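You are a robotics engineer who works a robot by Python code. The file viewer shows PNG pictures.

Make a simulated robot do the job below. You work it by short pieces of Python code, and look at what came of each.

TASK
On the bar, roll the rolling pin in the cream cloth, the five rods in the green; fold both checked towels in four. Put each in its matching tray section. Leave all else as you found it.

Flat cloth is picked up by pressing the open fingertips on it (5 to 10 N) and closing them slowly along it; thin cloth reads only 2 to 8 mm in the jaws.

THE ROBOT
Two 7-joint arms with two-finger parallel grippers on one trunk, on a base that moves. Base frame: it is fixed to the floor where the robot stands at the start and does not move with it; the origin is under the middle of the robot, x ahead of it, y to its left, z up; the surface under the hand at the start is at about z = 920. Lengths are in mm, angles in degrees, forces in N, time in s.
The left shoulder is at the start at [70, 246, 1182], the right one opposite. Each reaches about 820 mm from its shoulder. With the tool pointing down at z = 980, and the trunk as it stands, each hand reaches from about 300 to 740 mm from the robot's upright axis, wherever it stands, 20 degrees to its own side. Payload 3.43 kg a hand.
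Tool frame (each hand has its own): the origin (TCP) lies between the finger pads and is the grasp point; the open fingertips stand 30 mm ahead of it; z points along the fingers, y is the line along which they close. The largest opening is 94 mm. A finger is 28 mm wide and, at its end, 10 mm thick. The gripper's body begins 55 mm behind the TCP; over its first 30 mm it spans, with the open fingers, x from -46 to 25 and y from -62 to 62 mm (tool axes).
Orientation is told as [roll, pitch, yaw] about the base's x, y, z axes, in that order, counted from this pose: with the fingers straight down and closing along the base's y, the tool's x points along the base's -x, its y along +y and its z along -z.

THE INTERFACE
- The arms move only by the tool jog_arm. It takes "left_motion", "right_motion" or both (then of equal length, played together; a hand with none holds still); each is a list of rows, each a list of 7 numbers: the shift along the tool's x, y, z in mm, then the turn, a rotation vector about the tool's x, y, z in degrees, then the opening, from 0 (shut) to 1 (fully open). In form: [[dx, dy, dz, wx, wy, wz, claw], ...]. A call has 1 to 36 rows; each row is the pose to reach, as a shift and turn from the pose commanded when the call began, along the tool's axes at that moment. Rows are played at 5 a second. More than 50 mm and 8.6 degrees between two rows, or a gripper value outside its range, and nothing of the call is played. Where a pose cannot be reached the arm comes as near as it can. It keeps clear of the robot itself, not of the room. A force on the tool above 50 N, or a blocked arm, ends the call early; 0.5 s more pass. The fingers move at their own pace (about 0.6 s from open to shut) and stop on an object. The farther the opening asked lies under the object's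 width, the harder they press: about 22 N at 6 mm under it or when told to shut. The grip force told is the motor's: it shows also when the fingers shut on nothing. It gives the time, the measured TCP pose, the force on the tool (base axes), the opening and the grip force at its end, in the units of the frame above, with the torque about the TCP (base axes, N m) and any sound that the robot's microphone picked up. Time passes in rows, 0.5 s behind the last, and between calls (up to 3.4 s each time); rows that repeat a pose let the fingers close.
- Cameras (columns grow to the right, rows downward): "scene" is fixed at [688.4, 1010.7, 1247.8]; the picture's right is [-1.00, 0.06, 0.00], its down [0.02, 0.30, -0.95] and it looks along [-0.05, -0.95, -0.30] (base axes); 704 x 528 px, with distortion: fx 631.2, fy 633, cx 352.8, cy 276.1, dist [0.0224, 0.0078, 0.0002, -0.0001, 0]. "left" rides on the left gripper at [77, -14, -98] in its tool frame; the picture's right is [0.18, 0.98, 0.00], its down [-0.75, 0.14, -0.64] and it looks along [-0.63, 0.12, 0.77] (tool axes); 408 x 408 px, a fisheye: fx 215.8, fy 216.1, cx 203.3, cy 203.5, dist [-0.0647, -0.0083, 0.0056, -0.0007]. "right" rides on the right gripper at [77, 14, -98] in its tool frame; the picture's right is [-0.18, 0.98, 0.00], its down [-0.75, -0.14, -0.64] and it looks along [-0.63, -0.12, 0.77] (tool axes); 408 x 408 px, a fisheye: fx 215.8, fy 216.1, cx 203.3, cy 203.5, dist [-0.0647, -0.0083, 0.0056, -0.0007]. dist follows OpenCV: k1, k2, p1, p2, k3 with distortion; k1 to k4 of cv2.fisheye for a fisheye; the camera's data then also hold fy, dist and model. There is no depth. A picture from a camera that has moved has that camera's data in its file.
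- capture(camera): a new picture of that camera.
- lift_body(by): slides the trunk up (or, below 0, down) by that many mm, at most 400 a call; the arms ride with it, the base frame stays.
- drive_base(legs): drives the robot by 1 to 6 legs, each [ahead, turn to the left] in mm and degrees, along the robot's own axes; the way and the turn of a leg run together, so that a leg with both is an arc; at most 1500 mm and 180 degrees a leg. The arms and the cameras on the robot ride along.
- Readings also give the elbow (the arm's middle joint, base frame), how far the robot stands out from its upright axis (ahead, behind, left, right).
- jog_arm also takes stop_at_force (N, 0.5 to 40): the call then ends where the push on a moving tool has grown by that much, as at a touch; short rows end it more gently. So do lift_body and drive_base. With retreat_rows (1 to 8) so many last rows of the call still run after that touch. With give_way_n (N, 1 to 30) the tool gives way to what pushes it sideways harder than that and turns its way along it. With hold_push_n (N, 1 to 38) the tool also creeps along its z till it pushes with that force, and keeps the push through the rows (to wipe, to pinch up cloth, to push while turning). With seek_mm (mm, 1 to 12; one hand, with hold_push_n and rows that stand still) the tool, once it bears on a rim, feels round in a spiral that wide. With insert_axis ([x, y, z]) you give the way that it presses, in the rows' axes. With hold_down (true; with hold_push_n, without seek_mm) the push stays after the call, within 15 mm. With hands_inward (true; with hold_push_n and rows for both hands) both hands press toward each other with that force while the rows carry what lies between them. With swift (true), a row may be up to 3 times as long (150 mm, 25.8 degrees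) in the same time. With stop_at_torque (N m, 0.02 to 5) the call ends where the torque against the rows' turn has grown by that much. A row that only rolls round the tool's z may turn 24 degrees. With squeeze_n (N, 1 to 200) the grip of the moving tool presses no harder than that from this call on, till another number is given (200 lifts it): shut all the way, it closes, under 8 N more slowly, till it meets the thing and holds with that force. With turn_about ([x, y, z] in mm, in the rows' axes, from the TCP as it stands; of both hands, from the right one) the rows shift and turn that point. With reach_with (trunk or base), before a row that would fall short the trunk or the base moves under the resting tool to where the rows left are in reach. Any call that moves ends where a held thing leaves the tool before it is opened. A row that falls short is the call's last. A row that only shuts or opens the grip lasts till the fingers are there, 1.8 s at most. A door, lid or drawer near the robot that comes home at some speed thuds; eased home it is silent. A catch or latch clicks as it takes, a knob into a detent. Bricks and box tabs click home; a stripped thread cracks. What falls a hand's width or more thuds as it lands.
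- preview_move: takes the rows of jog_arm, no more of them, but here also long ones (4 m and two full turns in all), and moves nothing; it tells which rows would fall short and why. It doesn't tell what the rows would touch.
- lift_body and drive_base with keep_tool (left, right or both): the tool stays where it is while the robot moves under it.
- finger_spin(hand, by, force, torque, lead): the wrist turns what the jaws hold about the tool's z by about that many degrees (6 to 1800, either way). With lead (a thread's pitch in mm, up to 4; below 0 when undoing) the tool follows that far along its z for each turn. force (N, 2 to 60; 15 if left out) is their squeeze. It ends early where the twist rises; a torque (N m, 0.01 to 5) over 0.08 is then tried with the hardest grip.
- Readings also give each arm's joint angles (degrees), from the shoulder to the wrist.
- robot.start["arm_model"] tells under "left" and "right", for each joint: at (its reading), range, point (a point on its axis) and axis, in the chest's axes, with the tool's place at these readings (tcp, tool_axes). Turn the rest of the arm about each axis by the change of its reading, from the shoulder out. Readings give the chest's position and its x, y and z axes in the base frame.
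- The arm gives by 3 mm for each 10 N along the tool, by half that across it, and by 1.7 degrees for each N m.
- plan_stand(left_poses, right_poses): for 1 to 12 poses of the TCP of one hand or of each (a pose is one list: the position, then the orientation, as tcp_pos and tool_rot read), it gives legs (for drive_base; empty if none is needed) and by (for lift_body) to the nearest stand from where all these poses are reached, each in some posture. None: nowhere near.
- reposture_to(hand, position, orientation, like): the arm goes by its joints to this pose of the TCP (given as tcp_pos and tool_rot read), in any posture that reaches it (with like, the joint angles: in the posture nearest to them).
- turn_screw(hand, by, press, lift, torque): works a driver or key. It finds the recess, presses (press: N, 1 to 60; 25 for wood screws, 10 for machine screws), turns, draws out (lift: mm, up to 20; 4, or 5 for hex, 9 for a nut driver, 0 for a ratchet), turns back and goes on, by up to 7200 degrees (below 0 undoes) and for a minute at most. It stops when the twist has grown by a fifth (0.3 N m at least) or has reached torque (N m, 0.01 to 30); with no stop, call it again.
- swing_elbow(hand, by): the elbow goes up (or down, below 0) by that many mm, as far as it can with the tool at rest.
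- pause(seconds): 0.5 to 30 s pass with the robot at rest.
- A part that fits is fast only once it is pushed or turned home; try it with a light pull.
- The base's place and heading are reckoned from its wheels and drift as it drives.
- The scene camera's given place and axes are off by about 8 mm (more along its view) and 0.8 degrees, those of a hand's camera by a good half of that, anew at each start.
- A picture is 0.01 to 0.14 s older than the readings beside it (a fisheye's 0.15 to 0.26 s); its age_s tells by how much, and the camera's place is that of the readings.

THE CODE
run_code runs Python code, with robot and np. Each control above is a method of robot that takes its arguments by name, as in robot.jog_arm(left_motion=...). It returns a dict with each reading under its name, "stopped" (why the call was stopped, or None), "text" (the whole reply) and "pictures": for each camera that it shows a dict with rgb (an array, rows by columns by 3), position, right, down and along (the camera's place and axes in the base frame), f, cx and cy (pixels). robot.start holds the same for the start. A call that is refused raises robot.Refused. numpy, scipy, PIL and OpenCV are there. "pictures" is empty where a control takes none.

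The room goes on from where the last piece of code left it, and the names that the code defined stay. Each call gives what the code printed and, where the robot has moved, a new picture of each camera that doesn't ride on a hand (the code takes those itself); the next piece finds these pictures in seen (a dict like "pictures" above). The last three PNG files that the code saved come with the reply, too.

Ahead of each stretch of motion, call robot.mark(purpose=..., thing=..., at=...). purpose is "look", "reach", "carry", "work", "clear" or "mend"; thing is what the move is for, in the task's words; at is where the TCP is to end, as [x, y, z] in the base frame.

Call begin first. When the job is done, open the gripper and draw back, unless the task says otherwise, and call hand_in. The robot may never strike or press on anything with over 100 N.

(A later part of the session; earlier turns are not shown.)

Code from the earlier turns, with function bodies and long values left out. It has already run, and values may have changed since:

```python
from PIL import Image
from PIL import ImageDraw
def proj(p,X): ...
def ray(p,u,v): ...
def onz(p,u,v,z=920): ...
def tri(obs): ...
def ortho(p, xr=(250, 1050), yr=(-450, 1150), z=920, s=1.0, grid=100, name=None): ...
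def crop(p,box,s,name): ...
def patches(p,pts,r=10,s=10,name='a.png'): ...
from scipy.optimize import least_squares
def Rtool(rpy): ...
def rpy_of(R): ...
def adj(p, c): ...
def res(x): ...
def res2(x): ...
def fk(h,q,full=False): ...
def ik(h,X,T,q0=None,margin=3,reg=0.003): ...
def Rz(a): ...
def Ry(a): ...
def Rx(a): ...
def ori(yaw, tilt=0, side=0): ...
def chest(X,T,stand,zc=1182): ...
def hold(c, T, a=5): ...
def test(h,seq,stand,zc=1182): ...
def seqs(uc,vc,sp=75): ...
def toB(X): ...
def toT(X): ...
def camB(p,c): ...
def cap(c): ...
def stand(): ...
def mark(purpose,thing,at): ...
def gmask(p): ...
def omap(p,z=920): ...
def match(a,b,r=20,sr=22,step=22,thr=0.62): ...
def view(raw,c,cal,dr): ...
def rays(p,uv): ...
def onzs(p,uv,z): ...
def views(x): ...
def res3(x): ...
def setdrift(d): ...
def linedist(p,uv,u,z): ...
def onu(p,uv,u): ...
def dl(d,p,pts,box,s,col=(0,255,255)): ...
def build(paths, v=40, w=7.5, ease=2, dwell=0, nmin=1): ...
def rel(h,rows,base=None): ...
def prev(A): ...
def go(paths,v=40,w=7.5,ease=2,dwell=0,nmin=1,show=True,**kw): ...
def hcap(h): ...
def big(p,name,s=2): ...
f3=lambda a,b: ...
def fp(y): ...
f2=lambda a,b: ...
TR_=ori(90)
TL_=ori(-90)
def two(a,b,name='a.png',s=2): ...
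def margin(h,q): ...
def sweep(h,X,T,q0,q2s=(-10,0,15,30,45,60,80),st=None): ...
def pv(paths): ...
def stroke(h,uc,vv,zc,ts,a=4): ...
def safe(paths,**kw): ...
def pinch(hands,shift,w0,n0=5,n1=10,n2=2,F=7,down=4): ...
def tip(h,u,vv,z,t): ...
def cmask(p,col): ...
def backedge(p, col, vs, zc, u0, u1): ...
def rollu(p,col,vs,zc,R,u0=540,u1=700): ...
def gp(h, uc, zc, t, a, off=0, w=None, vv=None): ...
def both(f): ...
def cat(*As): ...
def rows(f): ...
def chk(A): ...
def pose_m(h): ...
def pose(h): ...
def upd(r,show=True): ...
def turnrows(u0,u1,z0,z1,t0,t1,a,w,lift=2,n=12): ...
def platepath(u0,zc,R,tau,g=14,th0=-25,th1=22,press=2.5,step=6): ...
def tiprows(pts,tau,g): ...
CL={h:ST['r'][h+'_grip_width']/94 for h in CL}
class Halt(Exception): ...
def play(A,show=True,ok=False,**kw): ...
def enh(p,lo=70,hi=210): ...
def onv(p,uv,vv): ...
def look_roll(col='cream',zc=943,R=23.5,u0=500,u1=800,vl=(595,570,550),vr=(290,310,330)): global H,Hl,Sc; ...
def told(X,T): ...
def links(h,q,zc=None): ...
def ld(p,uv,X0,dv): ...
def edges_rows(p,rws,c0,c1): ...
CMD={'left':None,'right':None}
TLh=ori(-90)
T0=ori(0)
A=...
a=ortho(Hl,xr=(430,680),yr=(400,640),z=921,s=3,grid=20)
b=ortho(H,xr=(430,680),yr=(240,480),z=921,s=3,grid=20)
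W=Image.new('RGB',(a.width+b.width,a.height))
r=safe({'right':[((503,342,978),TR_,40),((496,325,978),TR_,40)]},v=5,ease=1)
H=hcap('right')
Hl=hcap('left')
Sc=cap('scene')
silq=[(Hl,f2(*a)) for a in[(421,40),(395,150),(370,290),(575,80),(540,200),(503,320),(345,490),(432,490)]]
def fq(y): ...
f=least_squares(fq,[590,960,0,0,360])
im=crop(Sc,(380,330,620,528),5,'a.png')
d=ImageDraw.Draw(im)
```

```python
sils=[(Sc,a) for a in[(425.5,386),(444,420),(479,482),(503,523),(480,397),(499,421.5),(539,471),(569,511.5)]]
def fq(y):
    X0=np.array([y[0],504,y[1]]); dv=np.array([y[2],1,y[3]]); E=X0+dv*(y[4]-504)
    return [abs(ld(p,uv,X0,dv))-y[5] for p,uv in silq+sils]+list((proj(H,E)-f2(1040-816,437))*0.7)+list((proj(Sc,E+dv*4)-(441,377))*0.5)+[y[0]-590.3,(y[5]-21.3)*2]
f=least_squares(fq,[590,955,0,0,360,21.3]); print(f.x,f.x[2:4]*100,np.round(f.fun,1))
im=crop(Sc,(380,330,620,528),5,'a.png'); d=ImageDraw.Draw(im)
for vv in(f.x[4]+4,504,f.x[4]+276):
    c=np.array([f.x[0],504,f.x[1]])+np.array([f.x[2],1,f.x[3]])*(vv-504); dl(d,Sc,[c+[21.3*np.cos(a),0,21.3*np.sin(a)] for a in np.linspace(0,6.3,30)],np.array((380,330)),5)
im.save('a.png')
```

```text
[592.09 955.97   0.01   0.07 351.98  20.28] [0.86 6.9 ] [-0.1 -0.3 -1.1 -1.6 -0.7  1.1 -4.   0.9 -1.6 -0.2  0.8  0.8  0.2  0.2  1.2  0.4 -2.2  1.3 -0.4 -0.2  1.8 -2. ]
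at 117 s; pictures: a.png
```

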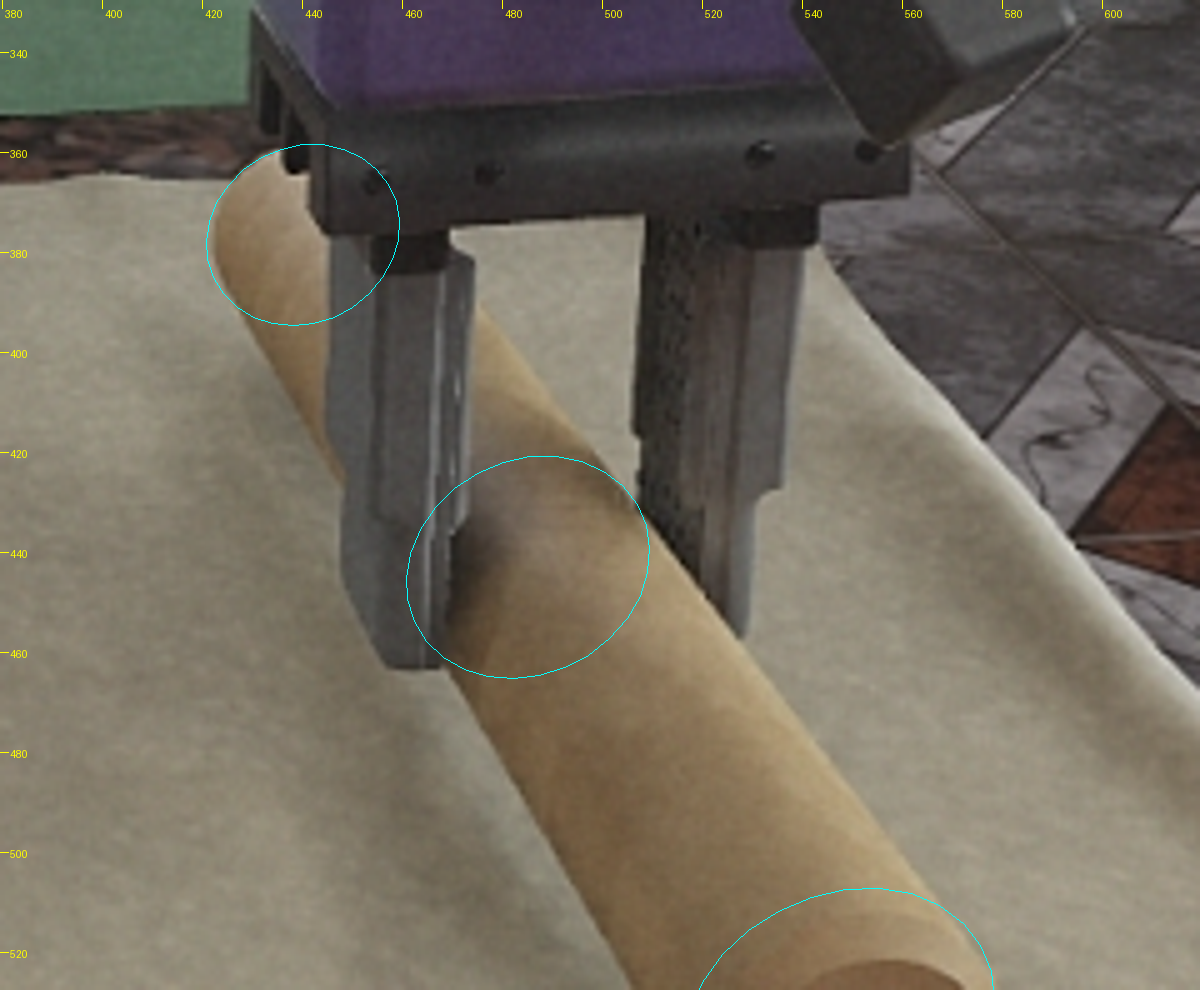

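```python
TLv=Rx(-3.9)@ori(-90)
mark('mend','rolling pin',(591,451,962))
r=safe({'left':[((591,480,981),Rx(-2.5)@ori(-90),20),((591,451.5,972),TLv,20)]},v=20,ease=1,show=False)
r=safe({'left':[((591,451.5,959),TLv,20)]},v=3,ease=0,stop_at_force=3)
Hl=hcap('left');H=hcap('right');two(Hl,H)
```

```text
['stops so far: 2, the hardest at 62 N']
t 120.0 stopped: stopped in row 5 (left hand): the force on the tool changed by as much as was asked; the commanded pose now lies on the row's line, as far along as the tool got stand [185.8 253.   18.6] chest z 1184.3
  left [591.  452.1 965.6] z [-0.   -0.06 -1.  ] y [ 1.  0. -0.] w 41.2 gf 21.7 F [-0.5, -1.3, -1.1] q [146 -12  22 107  13 -43 -74]
  right [497.4 323.9 974.8] z [ 0.  0. -1.] y [-1. -0. -0.] w 40.2 gf 0.0 F [0.2, 0.3, 0.1] q [143   7  48 129 -39 -48  23]
   ['stops so far: 2, the hardest at 62 N']
at 120 s; pictures: scene, a.png
```

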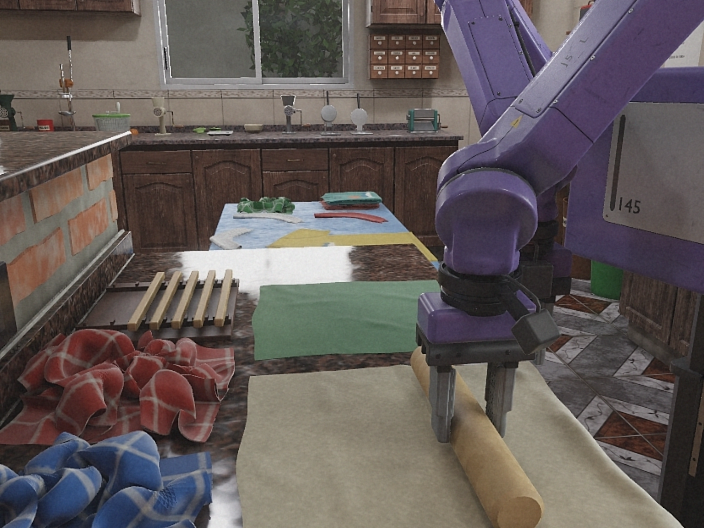

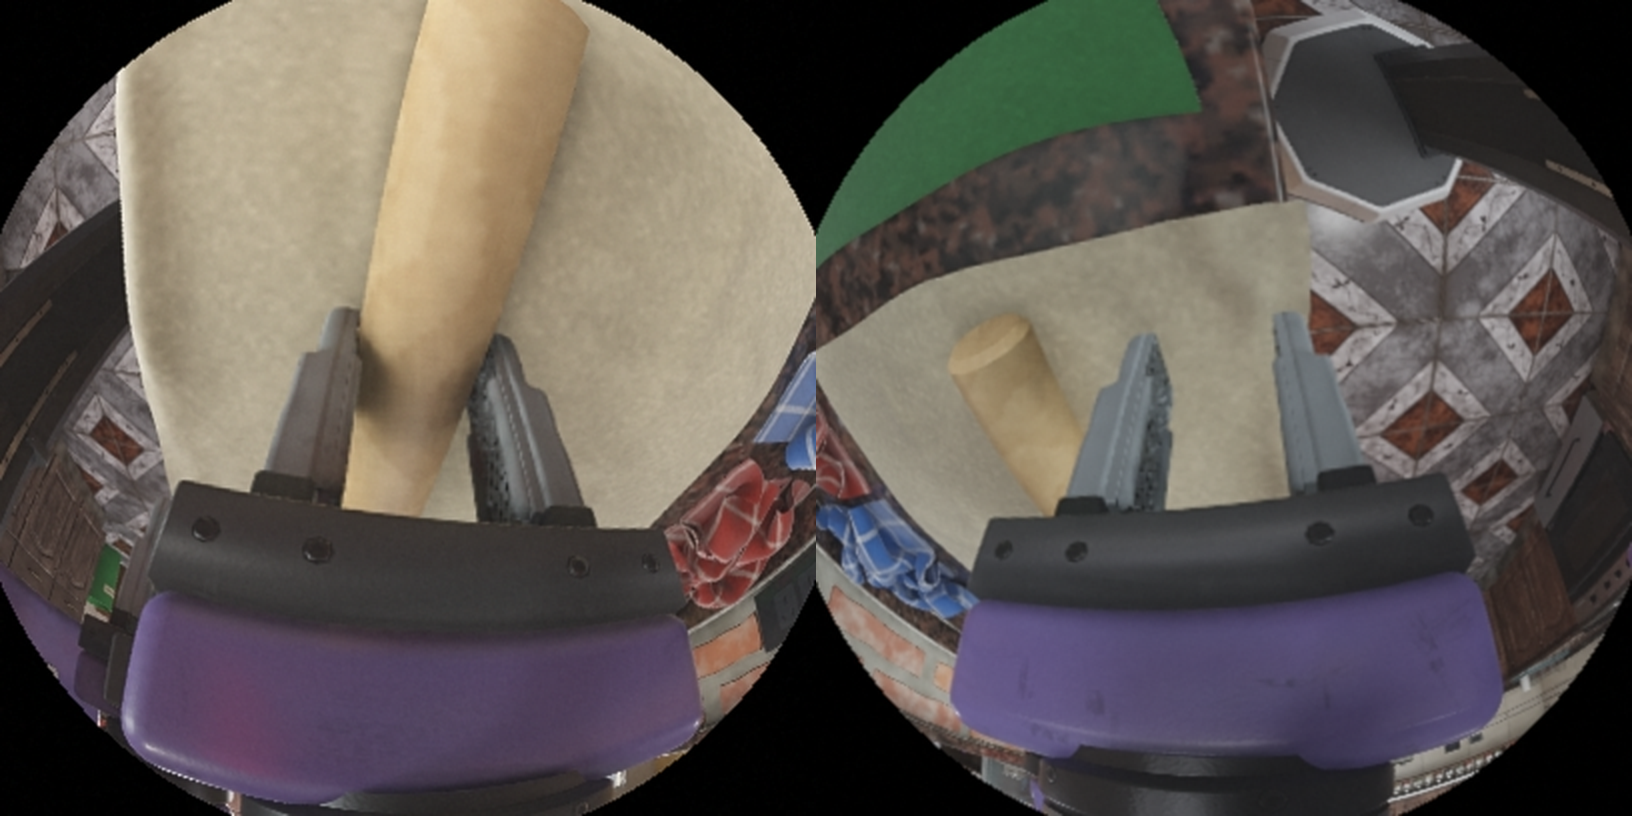

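```python
X,T=pose('left')
r=play({'left':[(X+[0,0,-1.5],T,20/94),(X+[0,0,-2.5],T,20/94),(X+[0,0,-2.5],T,20/94),(X+[0,0,-2.5],T,46/94),(X+[0,0,-2.5],T,46/94),(X+[0,0,-2.5],T,50/94)]})
s1=cap('scene')
mark('clear','rolling pin',X+[0,0,45])
X,T=pose('left')
r=play({'left':[(X+[0,0,0],T,58/94),(X+[0,0,8],T,60/94),(X+[0,0,24],T,60/94),(X+[0,0,42],T,60/94)]})
s2=cap('scene'); Hl=hcap('left');H=hcap('right');two(Hl,H)
print(onz(s1,521,512,942),onz(s2,521,512,942))
```

```text
t 121.6 stopped: None stand [185.8 253.   18.6] chest z 1184.4
  left [591.6 451.9 963.5] z [-0.   -0.06 -1.  ] y [ 1. -0.  0.] w 50.2 gf 0.0 F [-0.1, -0.3, -0.2] q [146 -12  22 107  13 -43 -74]
  right [497.3 323.9 974.9] z [ 0.  0. -1.] y [-1. -0. -0.] w 40.2 gf 0.2 F [0.0, 0.2, 0.3] q [143   7  48 129 -39 -48  23]
   ['stops so far: 2, the hardest at 62 N']
t 123.4 stopped: None stand [185.8 253.   18.6] chest z 1184.3
  left [ 591.   451.8 1005.7] z [ 0.   -0.06 -1.  ] y [ 1. -0.  0.] w 58.2 gf 0.1 F [0.6, -1.4, -0.7] q [152 -10  23 107  14 -49 -72]
  right [497.1 323.8 975. ] z [ 0.  0. -1.] y [-1. -0. -0.] w 40.2 gf 0.0 F [0.2, 0.2, -0.1] q [143   7  48 129 -39 -48  23]
   ['stops so far: 2, the hardest at 62 N']
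[588.35 575.72 942.  ] [588.35 575.72 942.  ]
at 123 s; pictures: scene, a.png
```

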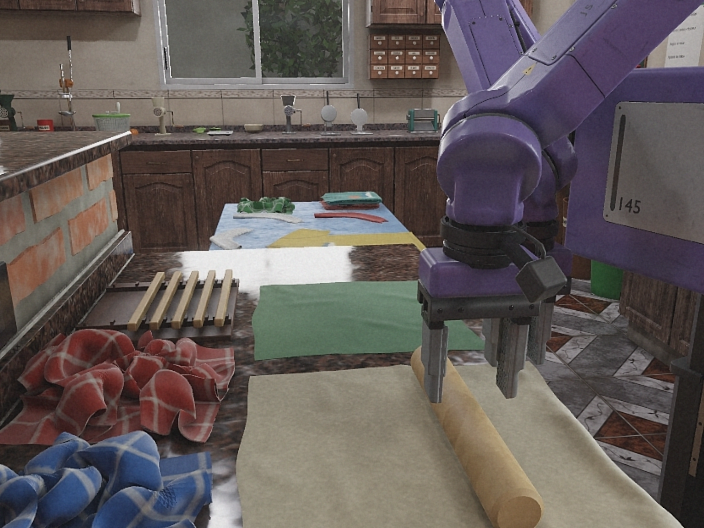

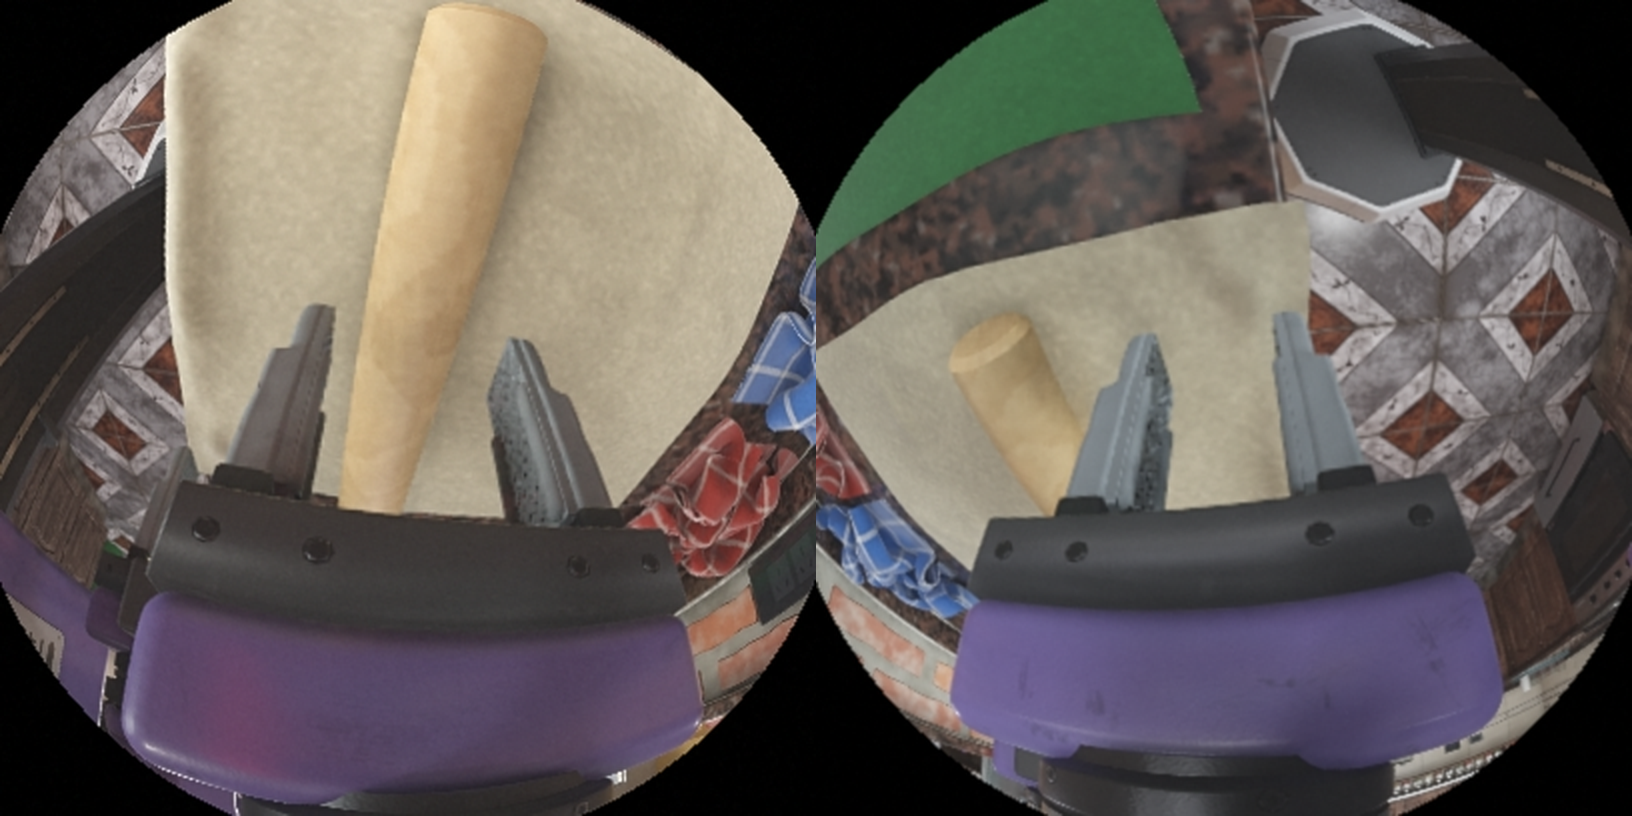

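```python
VV={'left':519,'right':359}
mark('reach','cream cloth',(501,359,950))
r=safe({'left':[((560,490,1008),TL_,50),((520,514,992),TL_,42),((505,519,957),TL_,40)],
        'right':[((498,330,974),TR_,40),((500,350,968),TR_,40),((501,359,957),TR_,40)]},v=28,ease=1)
H=hcap('right');Hl=hcap('left');two(Hl,H)
a=ortho(Hl,xr=(430,630),yr=(420,640),z=921,s=3,grid=20);b=ortho(H,xr=(430,630),yr=(240,460),z=921,s=3,grid=20)
W=Image.new('RGB',(a.width+b.width,a.height));W.paste(a,(0,0));W.paste(b,(a.width,0));W.save('b.png')
```

```text
t 125.6 stopped: None stand [185.8 253.   18.6] chest z 1184.4
  left [504.6 518.9 956.7] z [ 0.   -0.01 -1.  ] y [1. 0. 0.] w 39.4 gf 0.0 F [0.5, -0.7, 0.7] q [155  -6  16 127   6 -31 -82]
  right [501.4 359.2 957.1] z [ 0.  0. -1.] y [-1.  0. -0.] w 40.2 gf 0.0 F [0.1, 0.1, 0.2] q [139   1  48 121 -38 -47  23]
   ['stops so far: 2, the hardest at 62 N']
at 126 s; pictures: scene, a.png, b.png
```

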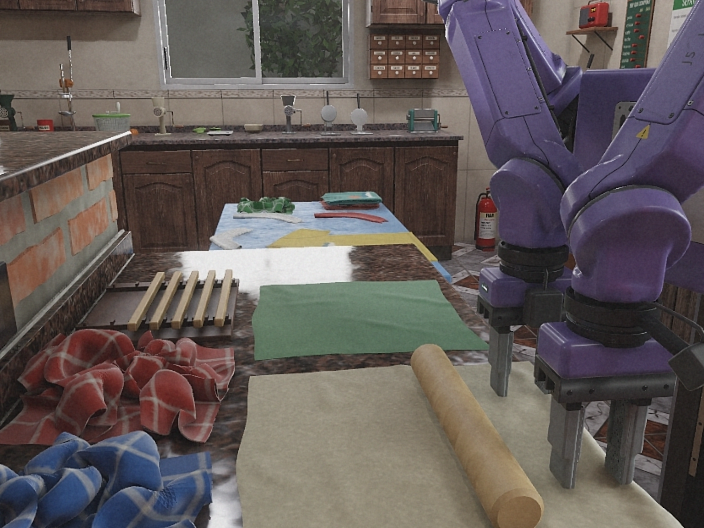

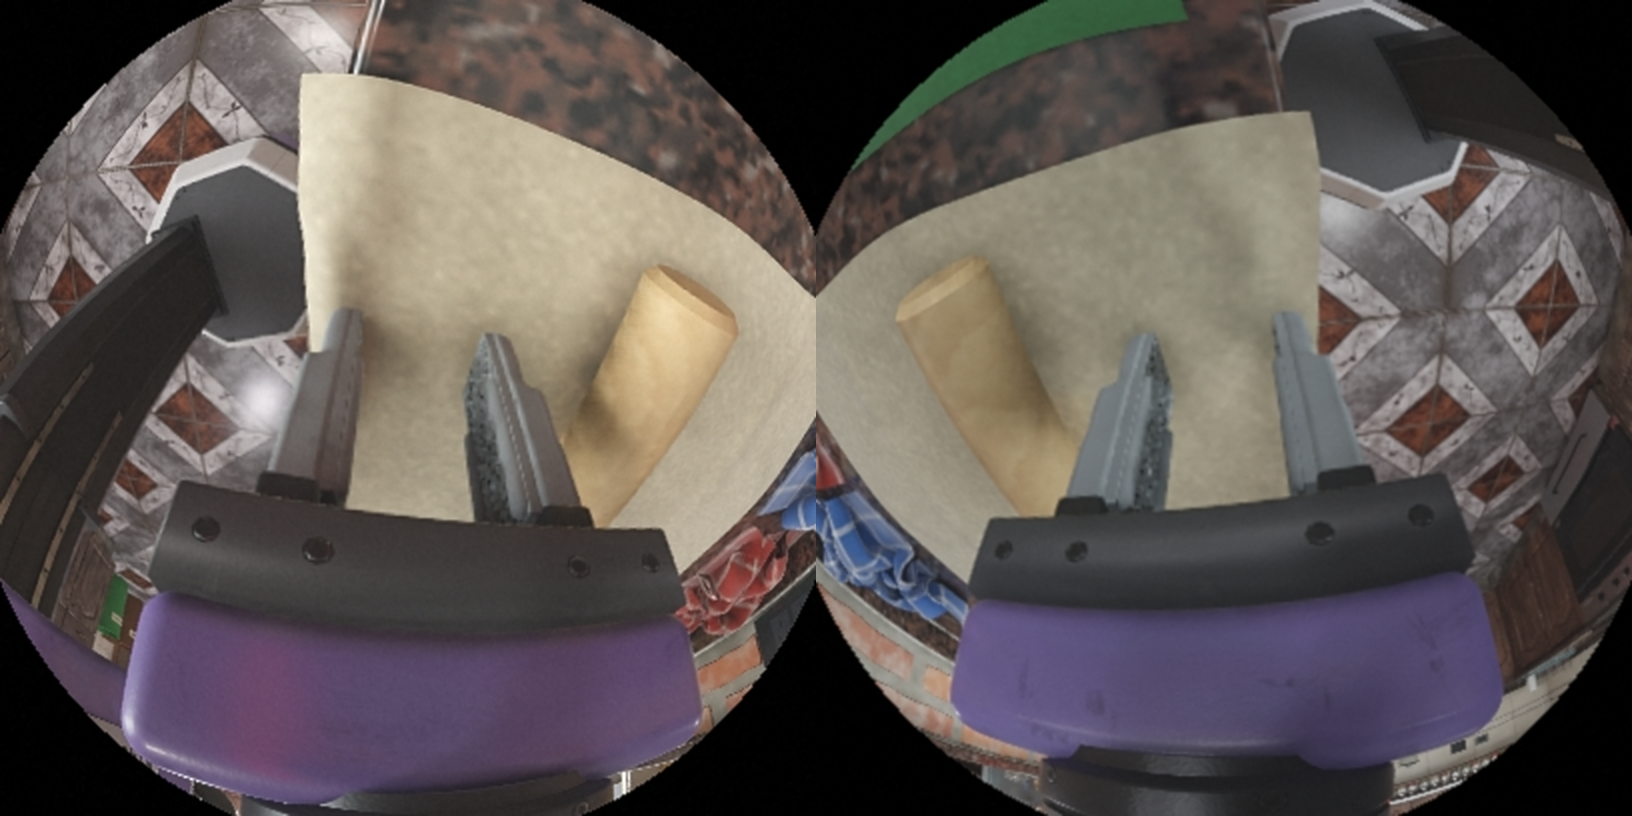

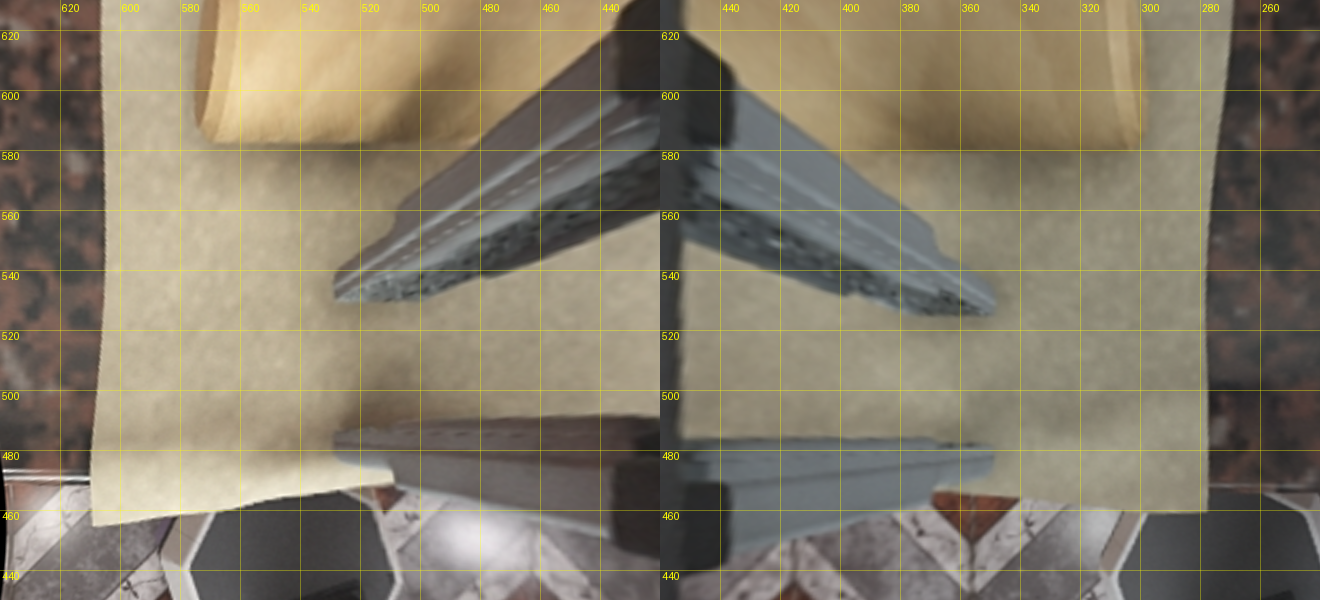

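```python
def pinch(hands,shift,w0,n0=4,n1=10,n2=2,F=7,down=4.5):
    A={}
    for h in hands:
        X,T=pose(h); X=X+T[:,2]*down; sh=np.array(shift[h] if isinstance(shift,dict) else shift,float)
        rw=[(X,T,w0/94)]*n0+[(X+sh*min(k,n1)/n1,T,w0/94*(1-(k-1)/n1)) for k in range(1,n1+2)]
        A[h]=rw+[rw[-1]]*n2
    return play(A,hold_push_n=F)
mark('work','cream cloth',(517,359,950))
r=pinch(['left','right'],(16,0,0),40)
H=hcap('right');Hl=hcap('left');two(Hl,H)
```

```text
t 129.1 stopped: None stand [185.8 253.   18.6] chest z 1184.5
  left [519.9 518.6 950.7] z [ 0.  0. -1.] y [ 1. -0.  0.] w 2.0 gf 14.3 F [-1.5, -1.3, 7.5] q [152  -7  15 123   6 -32 -82]
  right [515.8 359.3 951.2] z [ 0. -0. -1.] y [-1.  0. -0.] w 2.0 gf 12.3 F [-0.7, 0.5, 7.2] q [137   1  46 119 -38 -47  21]
   ['stops so far: 2, the hardest at 62 N']
at 129 s; pictures: scene, a.png
```

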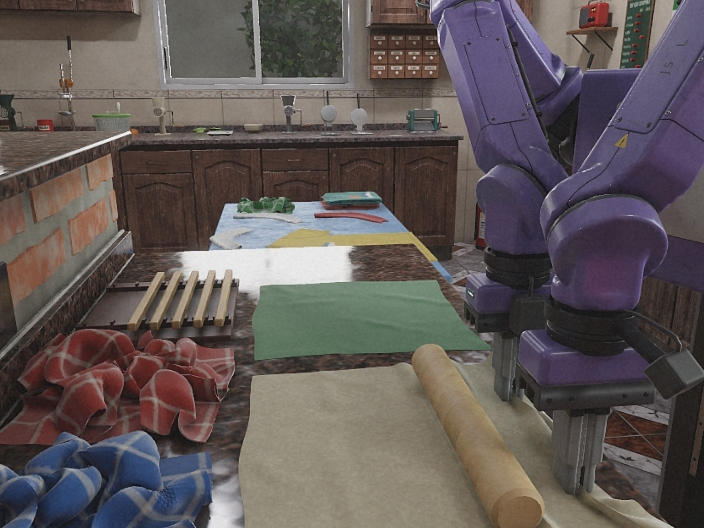

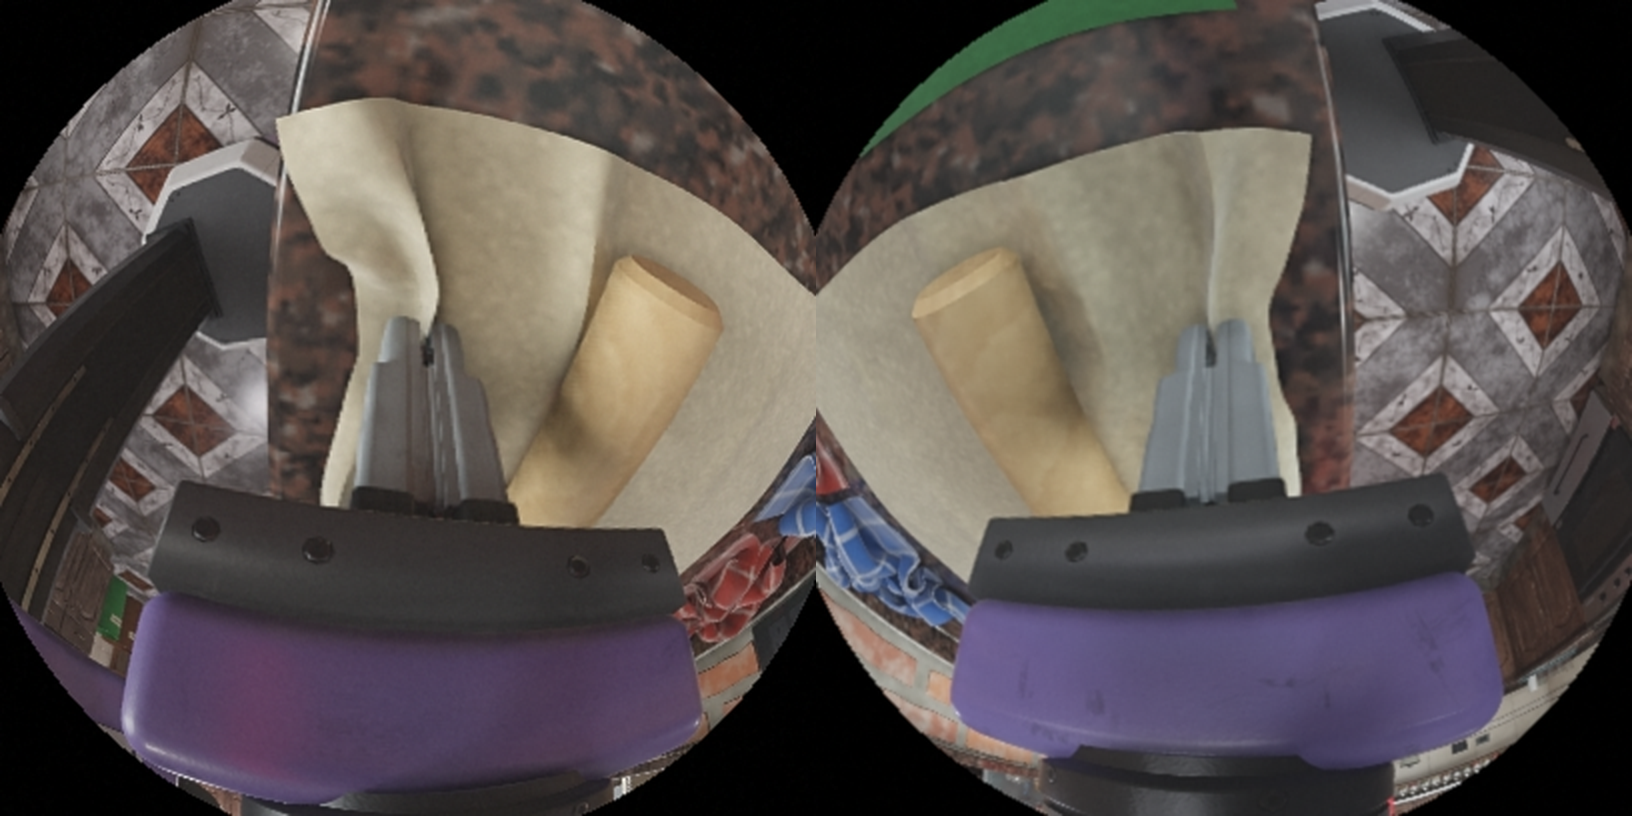

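```python
c=590
arc=[(c-68,945,0),(c-54,972,3),(c-24,987,12),(c+6,982,22),(c+22,971,30),(c+31,960,30)]
mark('work','cream cloth',tip('right',c+31,359,960,30)[0])
r=safe({h:[tip(h,u,VV[h],z,t)+(0,) for u,z,t in arc] for h in VV},v=14,w=5,ease=2)
look_roll(); crop(enh(Sc,30,200),(300,320,620,528),4,'c.png')
```

```text
t 132.4 stopped: None stand [185.8 253.   18.6] chest z 1184.4
  left [637.  519.  983.6] z [-0.5  -0.   -0.87] y [ 0.87 -0.   -0.5 ] w 2.0 gf 14.3 F [1.8, -1.1, 1.1] q [ 122  -12   14   65   27 -104  -55]
  right [637.9 358.9 983.4] z [-0.5  -0.   -0.86] y [-0.86 -0.    0.5 ] w 2.0 gf 12.7 F [-1.1, 1.6, 1.2] q [114  14  50  81  -3 -92  -3]
   ['stops so far: 2, the hardest at 62 N']
L [615.  614.3 613.6] R [612.4 612.7 613.3]
at 132 s; pictures: scene, a.png, c.png
```

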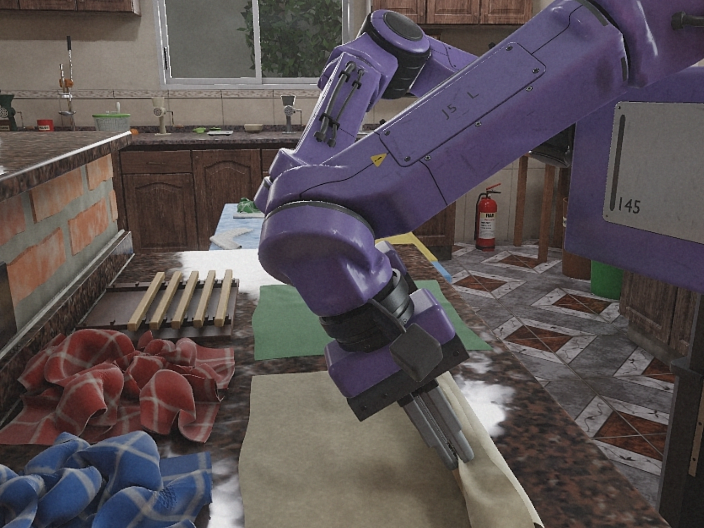

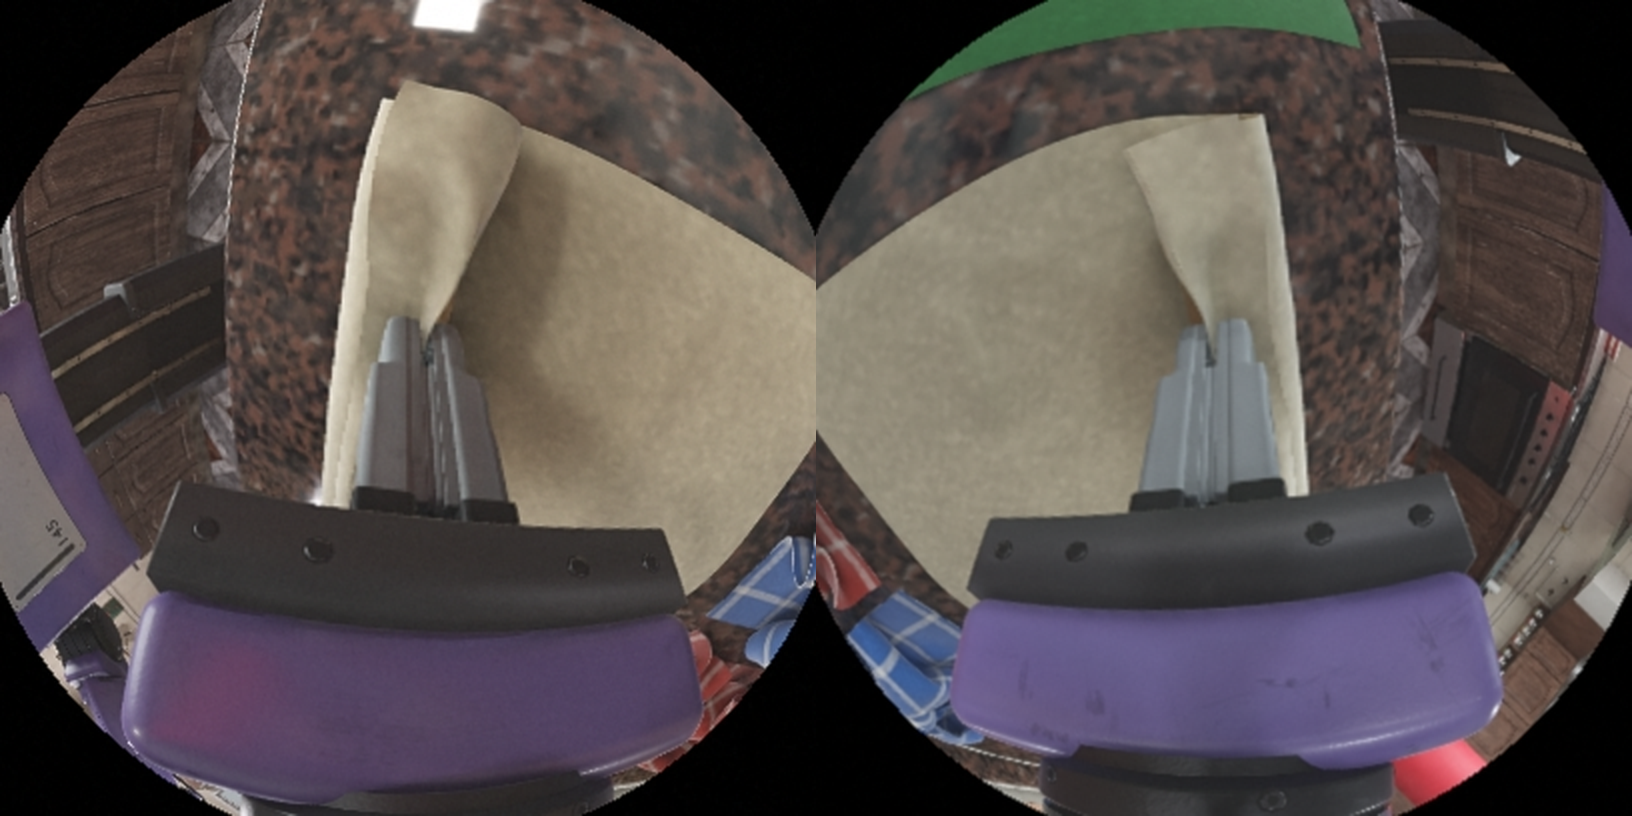

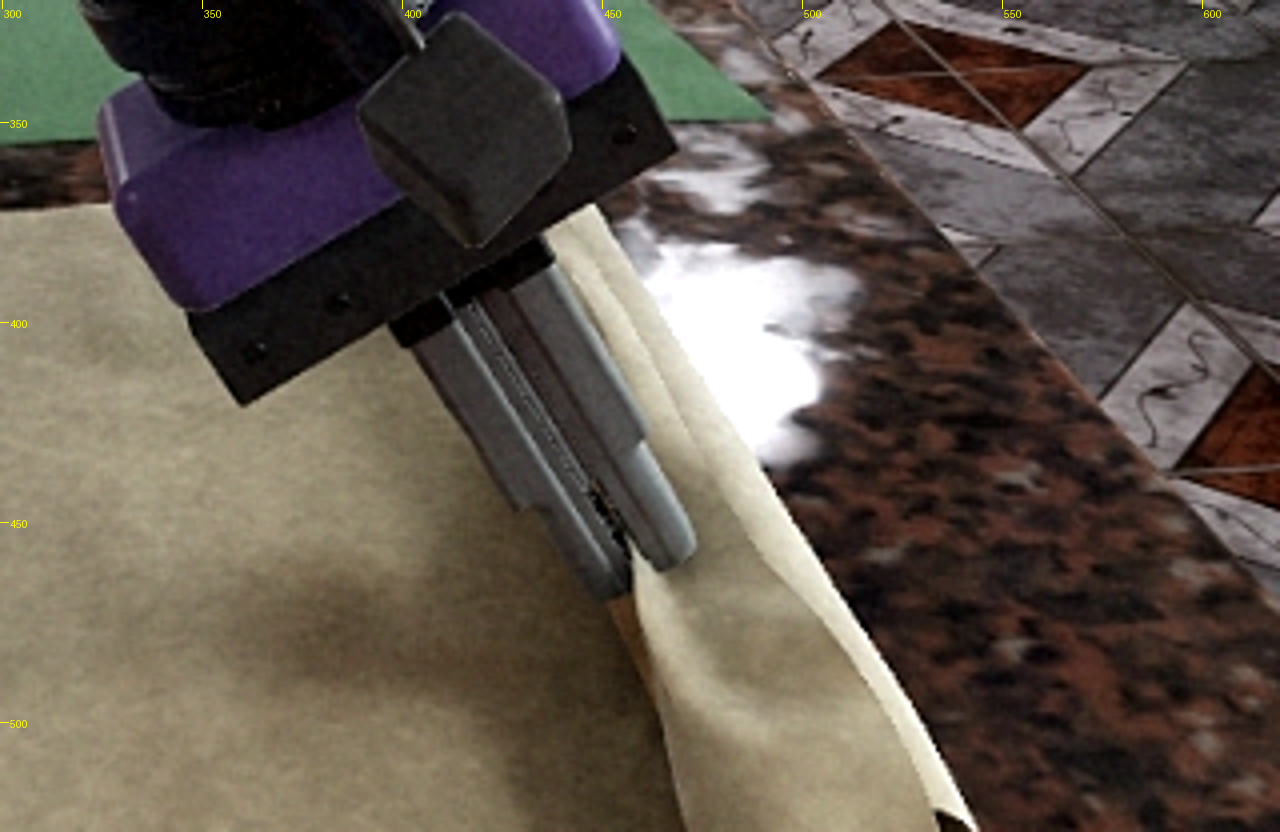

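```python
mark('work','cream cloth',tip('right',631,359,950,30)[0])
r=safe({h:[tip(h,631,VV[h],951,30)+(0,)] for h in VV},v=6,ease=1,show=False)
mark('clear','cream cloth',tip('right',630,359,995,10)[0])
r=safe({h:[tip(h,642,VV[h],946,30)+(20,),tip(h,658,VV[h],962,28)+(34,),tip(h,650,VV[h],992,16)+(24,),tip(h,610,VV[h],996,0)+(14,)] for h in VV},v=[4,12,18,20],w=6,ease=1)
look_roll(); crop(enh(Sc,30,200),(300,320,620,528),4,'c.png')
```

```text
['stops so far: 2, the hardest at 62 N']
t 136.8 stopped: None stand [185.8 253.   18.6] chest z 1184.5
  left [ 609.4  519.4 1026.2] z [ 0.  0. -1.] y [ 1. -0.  0.] w 13.0 gf 0.1 F [0.3, -0.4, 0.0] q [151  -8  16 103  13 -55 -76]
  right [ 610.   359.3 1025.4] z [ 0.  0. -1.] y [-1.  0. -0.] w 13.0 gf 0.0 F [0.2, 0.1, -0.1] q [137  12  47 107 -28 -67  10]
   ['stops so far: 2, the hardest at 62 N']
L [611.8 608.5 609.3] R [605.1 605.8 607. ]
at 137 s; pictures: scene, a.png, c.png
```

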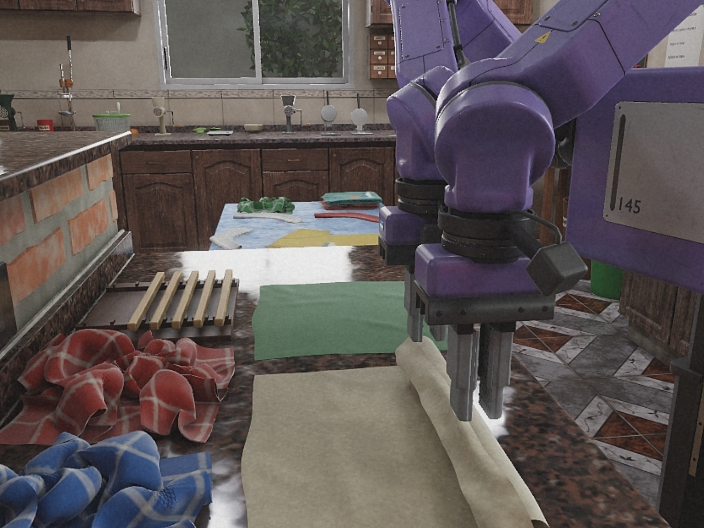

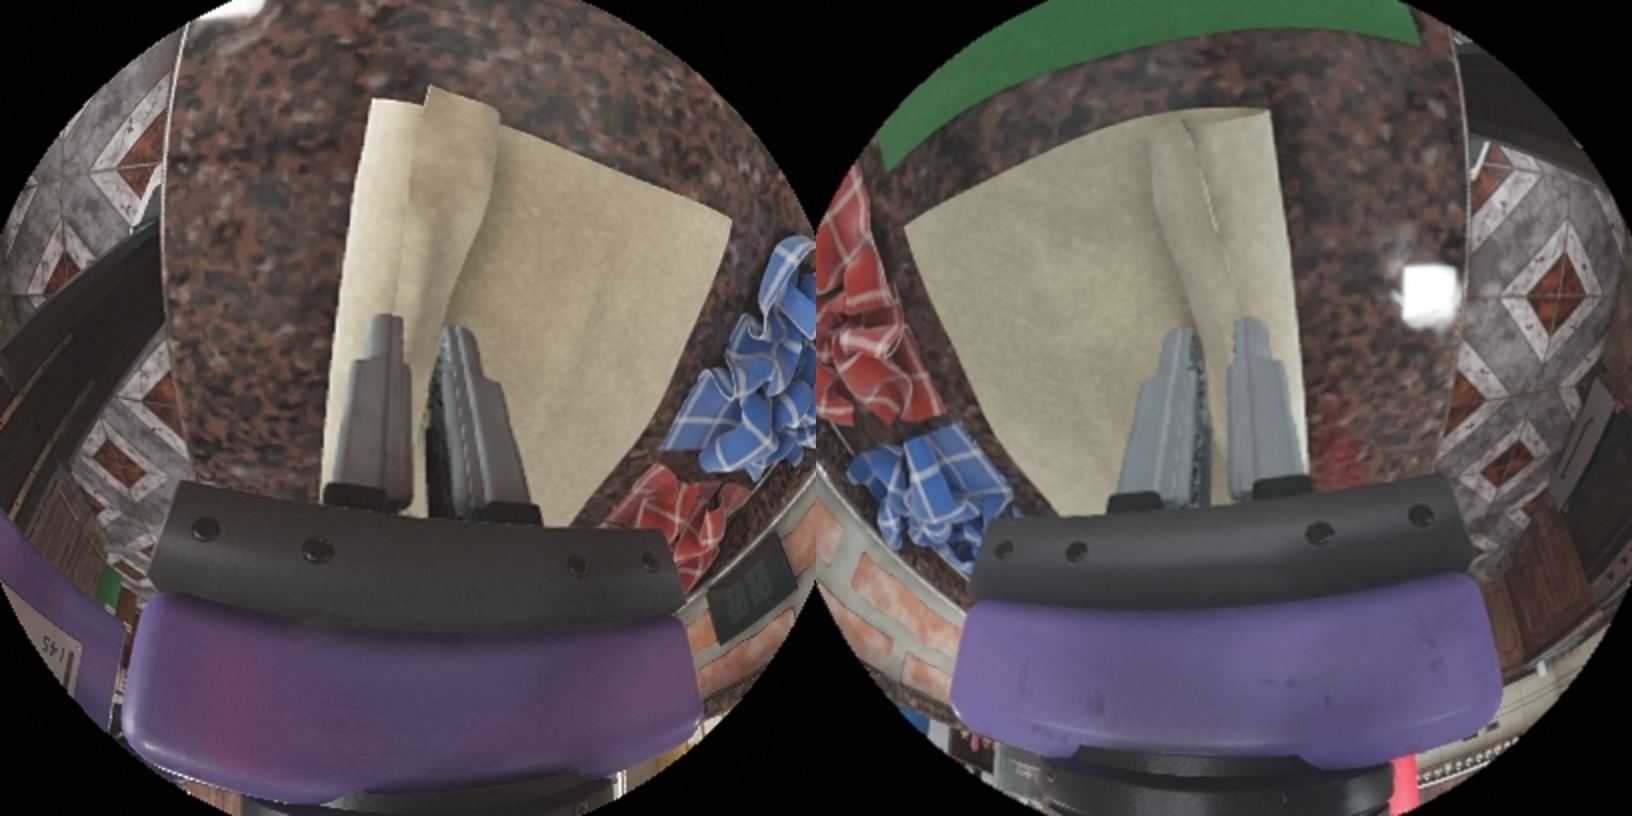

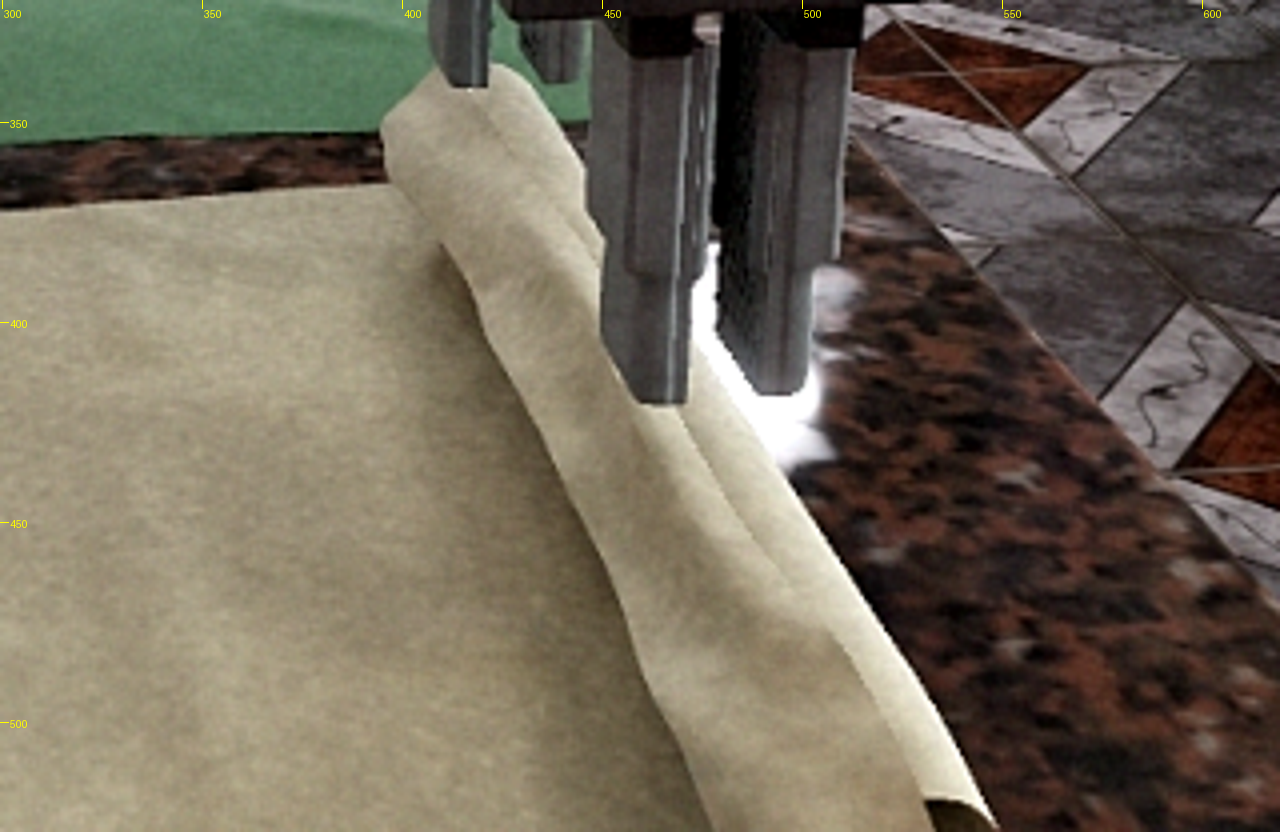

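```python
def pstroke(u0,zc,R,tau=-8,g=14,th0=-25,th1=3,F=4,thing='rolling pin in the cream cloth',skew=0):
    pts,Lt=platepath(u0,zc,R,tau,g,th0,th1,press=1.5,step=5)
    sk={'left':skew/2,'right':-skew/2}
    mark('work',thing,tip('right',pts[-1][0],VV['right'],pts[-1][1],tau)[0])
    top=zc+R
    A=build({h:[tip(h,pts[0][0]+3+sk[h],VV[h],top+12,tau)+(g,),tip(h,pts[0][0]-1+sk[h],VV[h],pts[0][1]+3,tau)+(g,)] for h in VV},v=[25,7],ease=1)
    if not chk(A): raise Halt('reach')
    play(A,show=False)
    pp=[pts[0],pts[0]]+[pts[0]*0.6+pts[1]*0.4]+pts[1:-1]+[pts[-2]*0.35+pts[-1]*0.65,pts[-1],pts[-1]]
    A=rows(lambda h:[tip(h,p[0]+sk[h]*(1-i/(len(pp)-1)),VV[h],p[1],tau)+(g,) for i,p in enumerate(pp)])
    if not chk(A): raise Halt('reach')
    r=play(A,hold_push_n=F)
    return Lt
def liftoff(dz=12):
    CMD['left']=CMD['right']=None
    A={h:[(pose(h)[0]+[0,0,d],pose(h)[1],CL[h]) for d in(2,6,dz)] for h in VV}
    play(A,show=False)
print(pstroke(607.5,942,22.5,skew=2))
look_roll(); crop(enh(Sc,30,200),(300,320,620,528),4,'c.png')
```

```text
['stops so far: 2, the hardest at 62 N']
t 141.4 stopped: None stand [185.8 253.   18.6] chest z 1184.5
  left [663.1 518.6 992.8] z [ 0.14 -0.   -0.99] y [ 0.99 -0.    0.14] w 13.0 gf 0.1 F [-0.7, -1.1, -0.3] q [143  -9  15  96   9 -44 -78]
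  right [662.5 359.1 994.5] z [ 0.14  0.   -0.99] y [-0.99  0.   -0.14] w 13.0 gf 0.1 F [-0.4, -0.4, 0.2] q [135   8  41 103 -37 -58   8]
   ['stops so far: 2, the hardest at 62 N']
41.995574287564274
L [623.9 628.7 628.7] R [624.6 625.5 625.8]
at 142 s; pictures: scene, a.png, c.png
```

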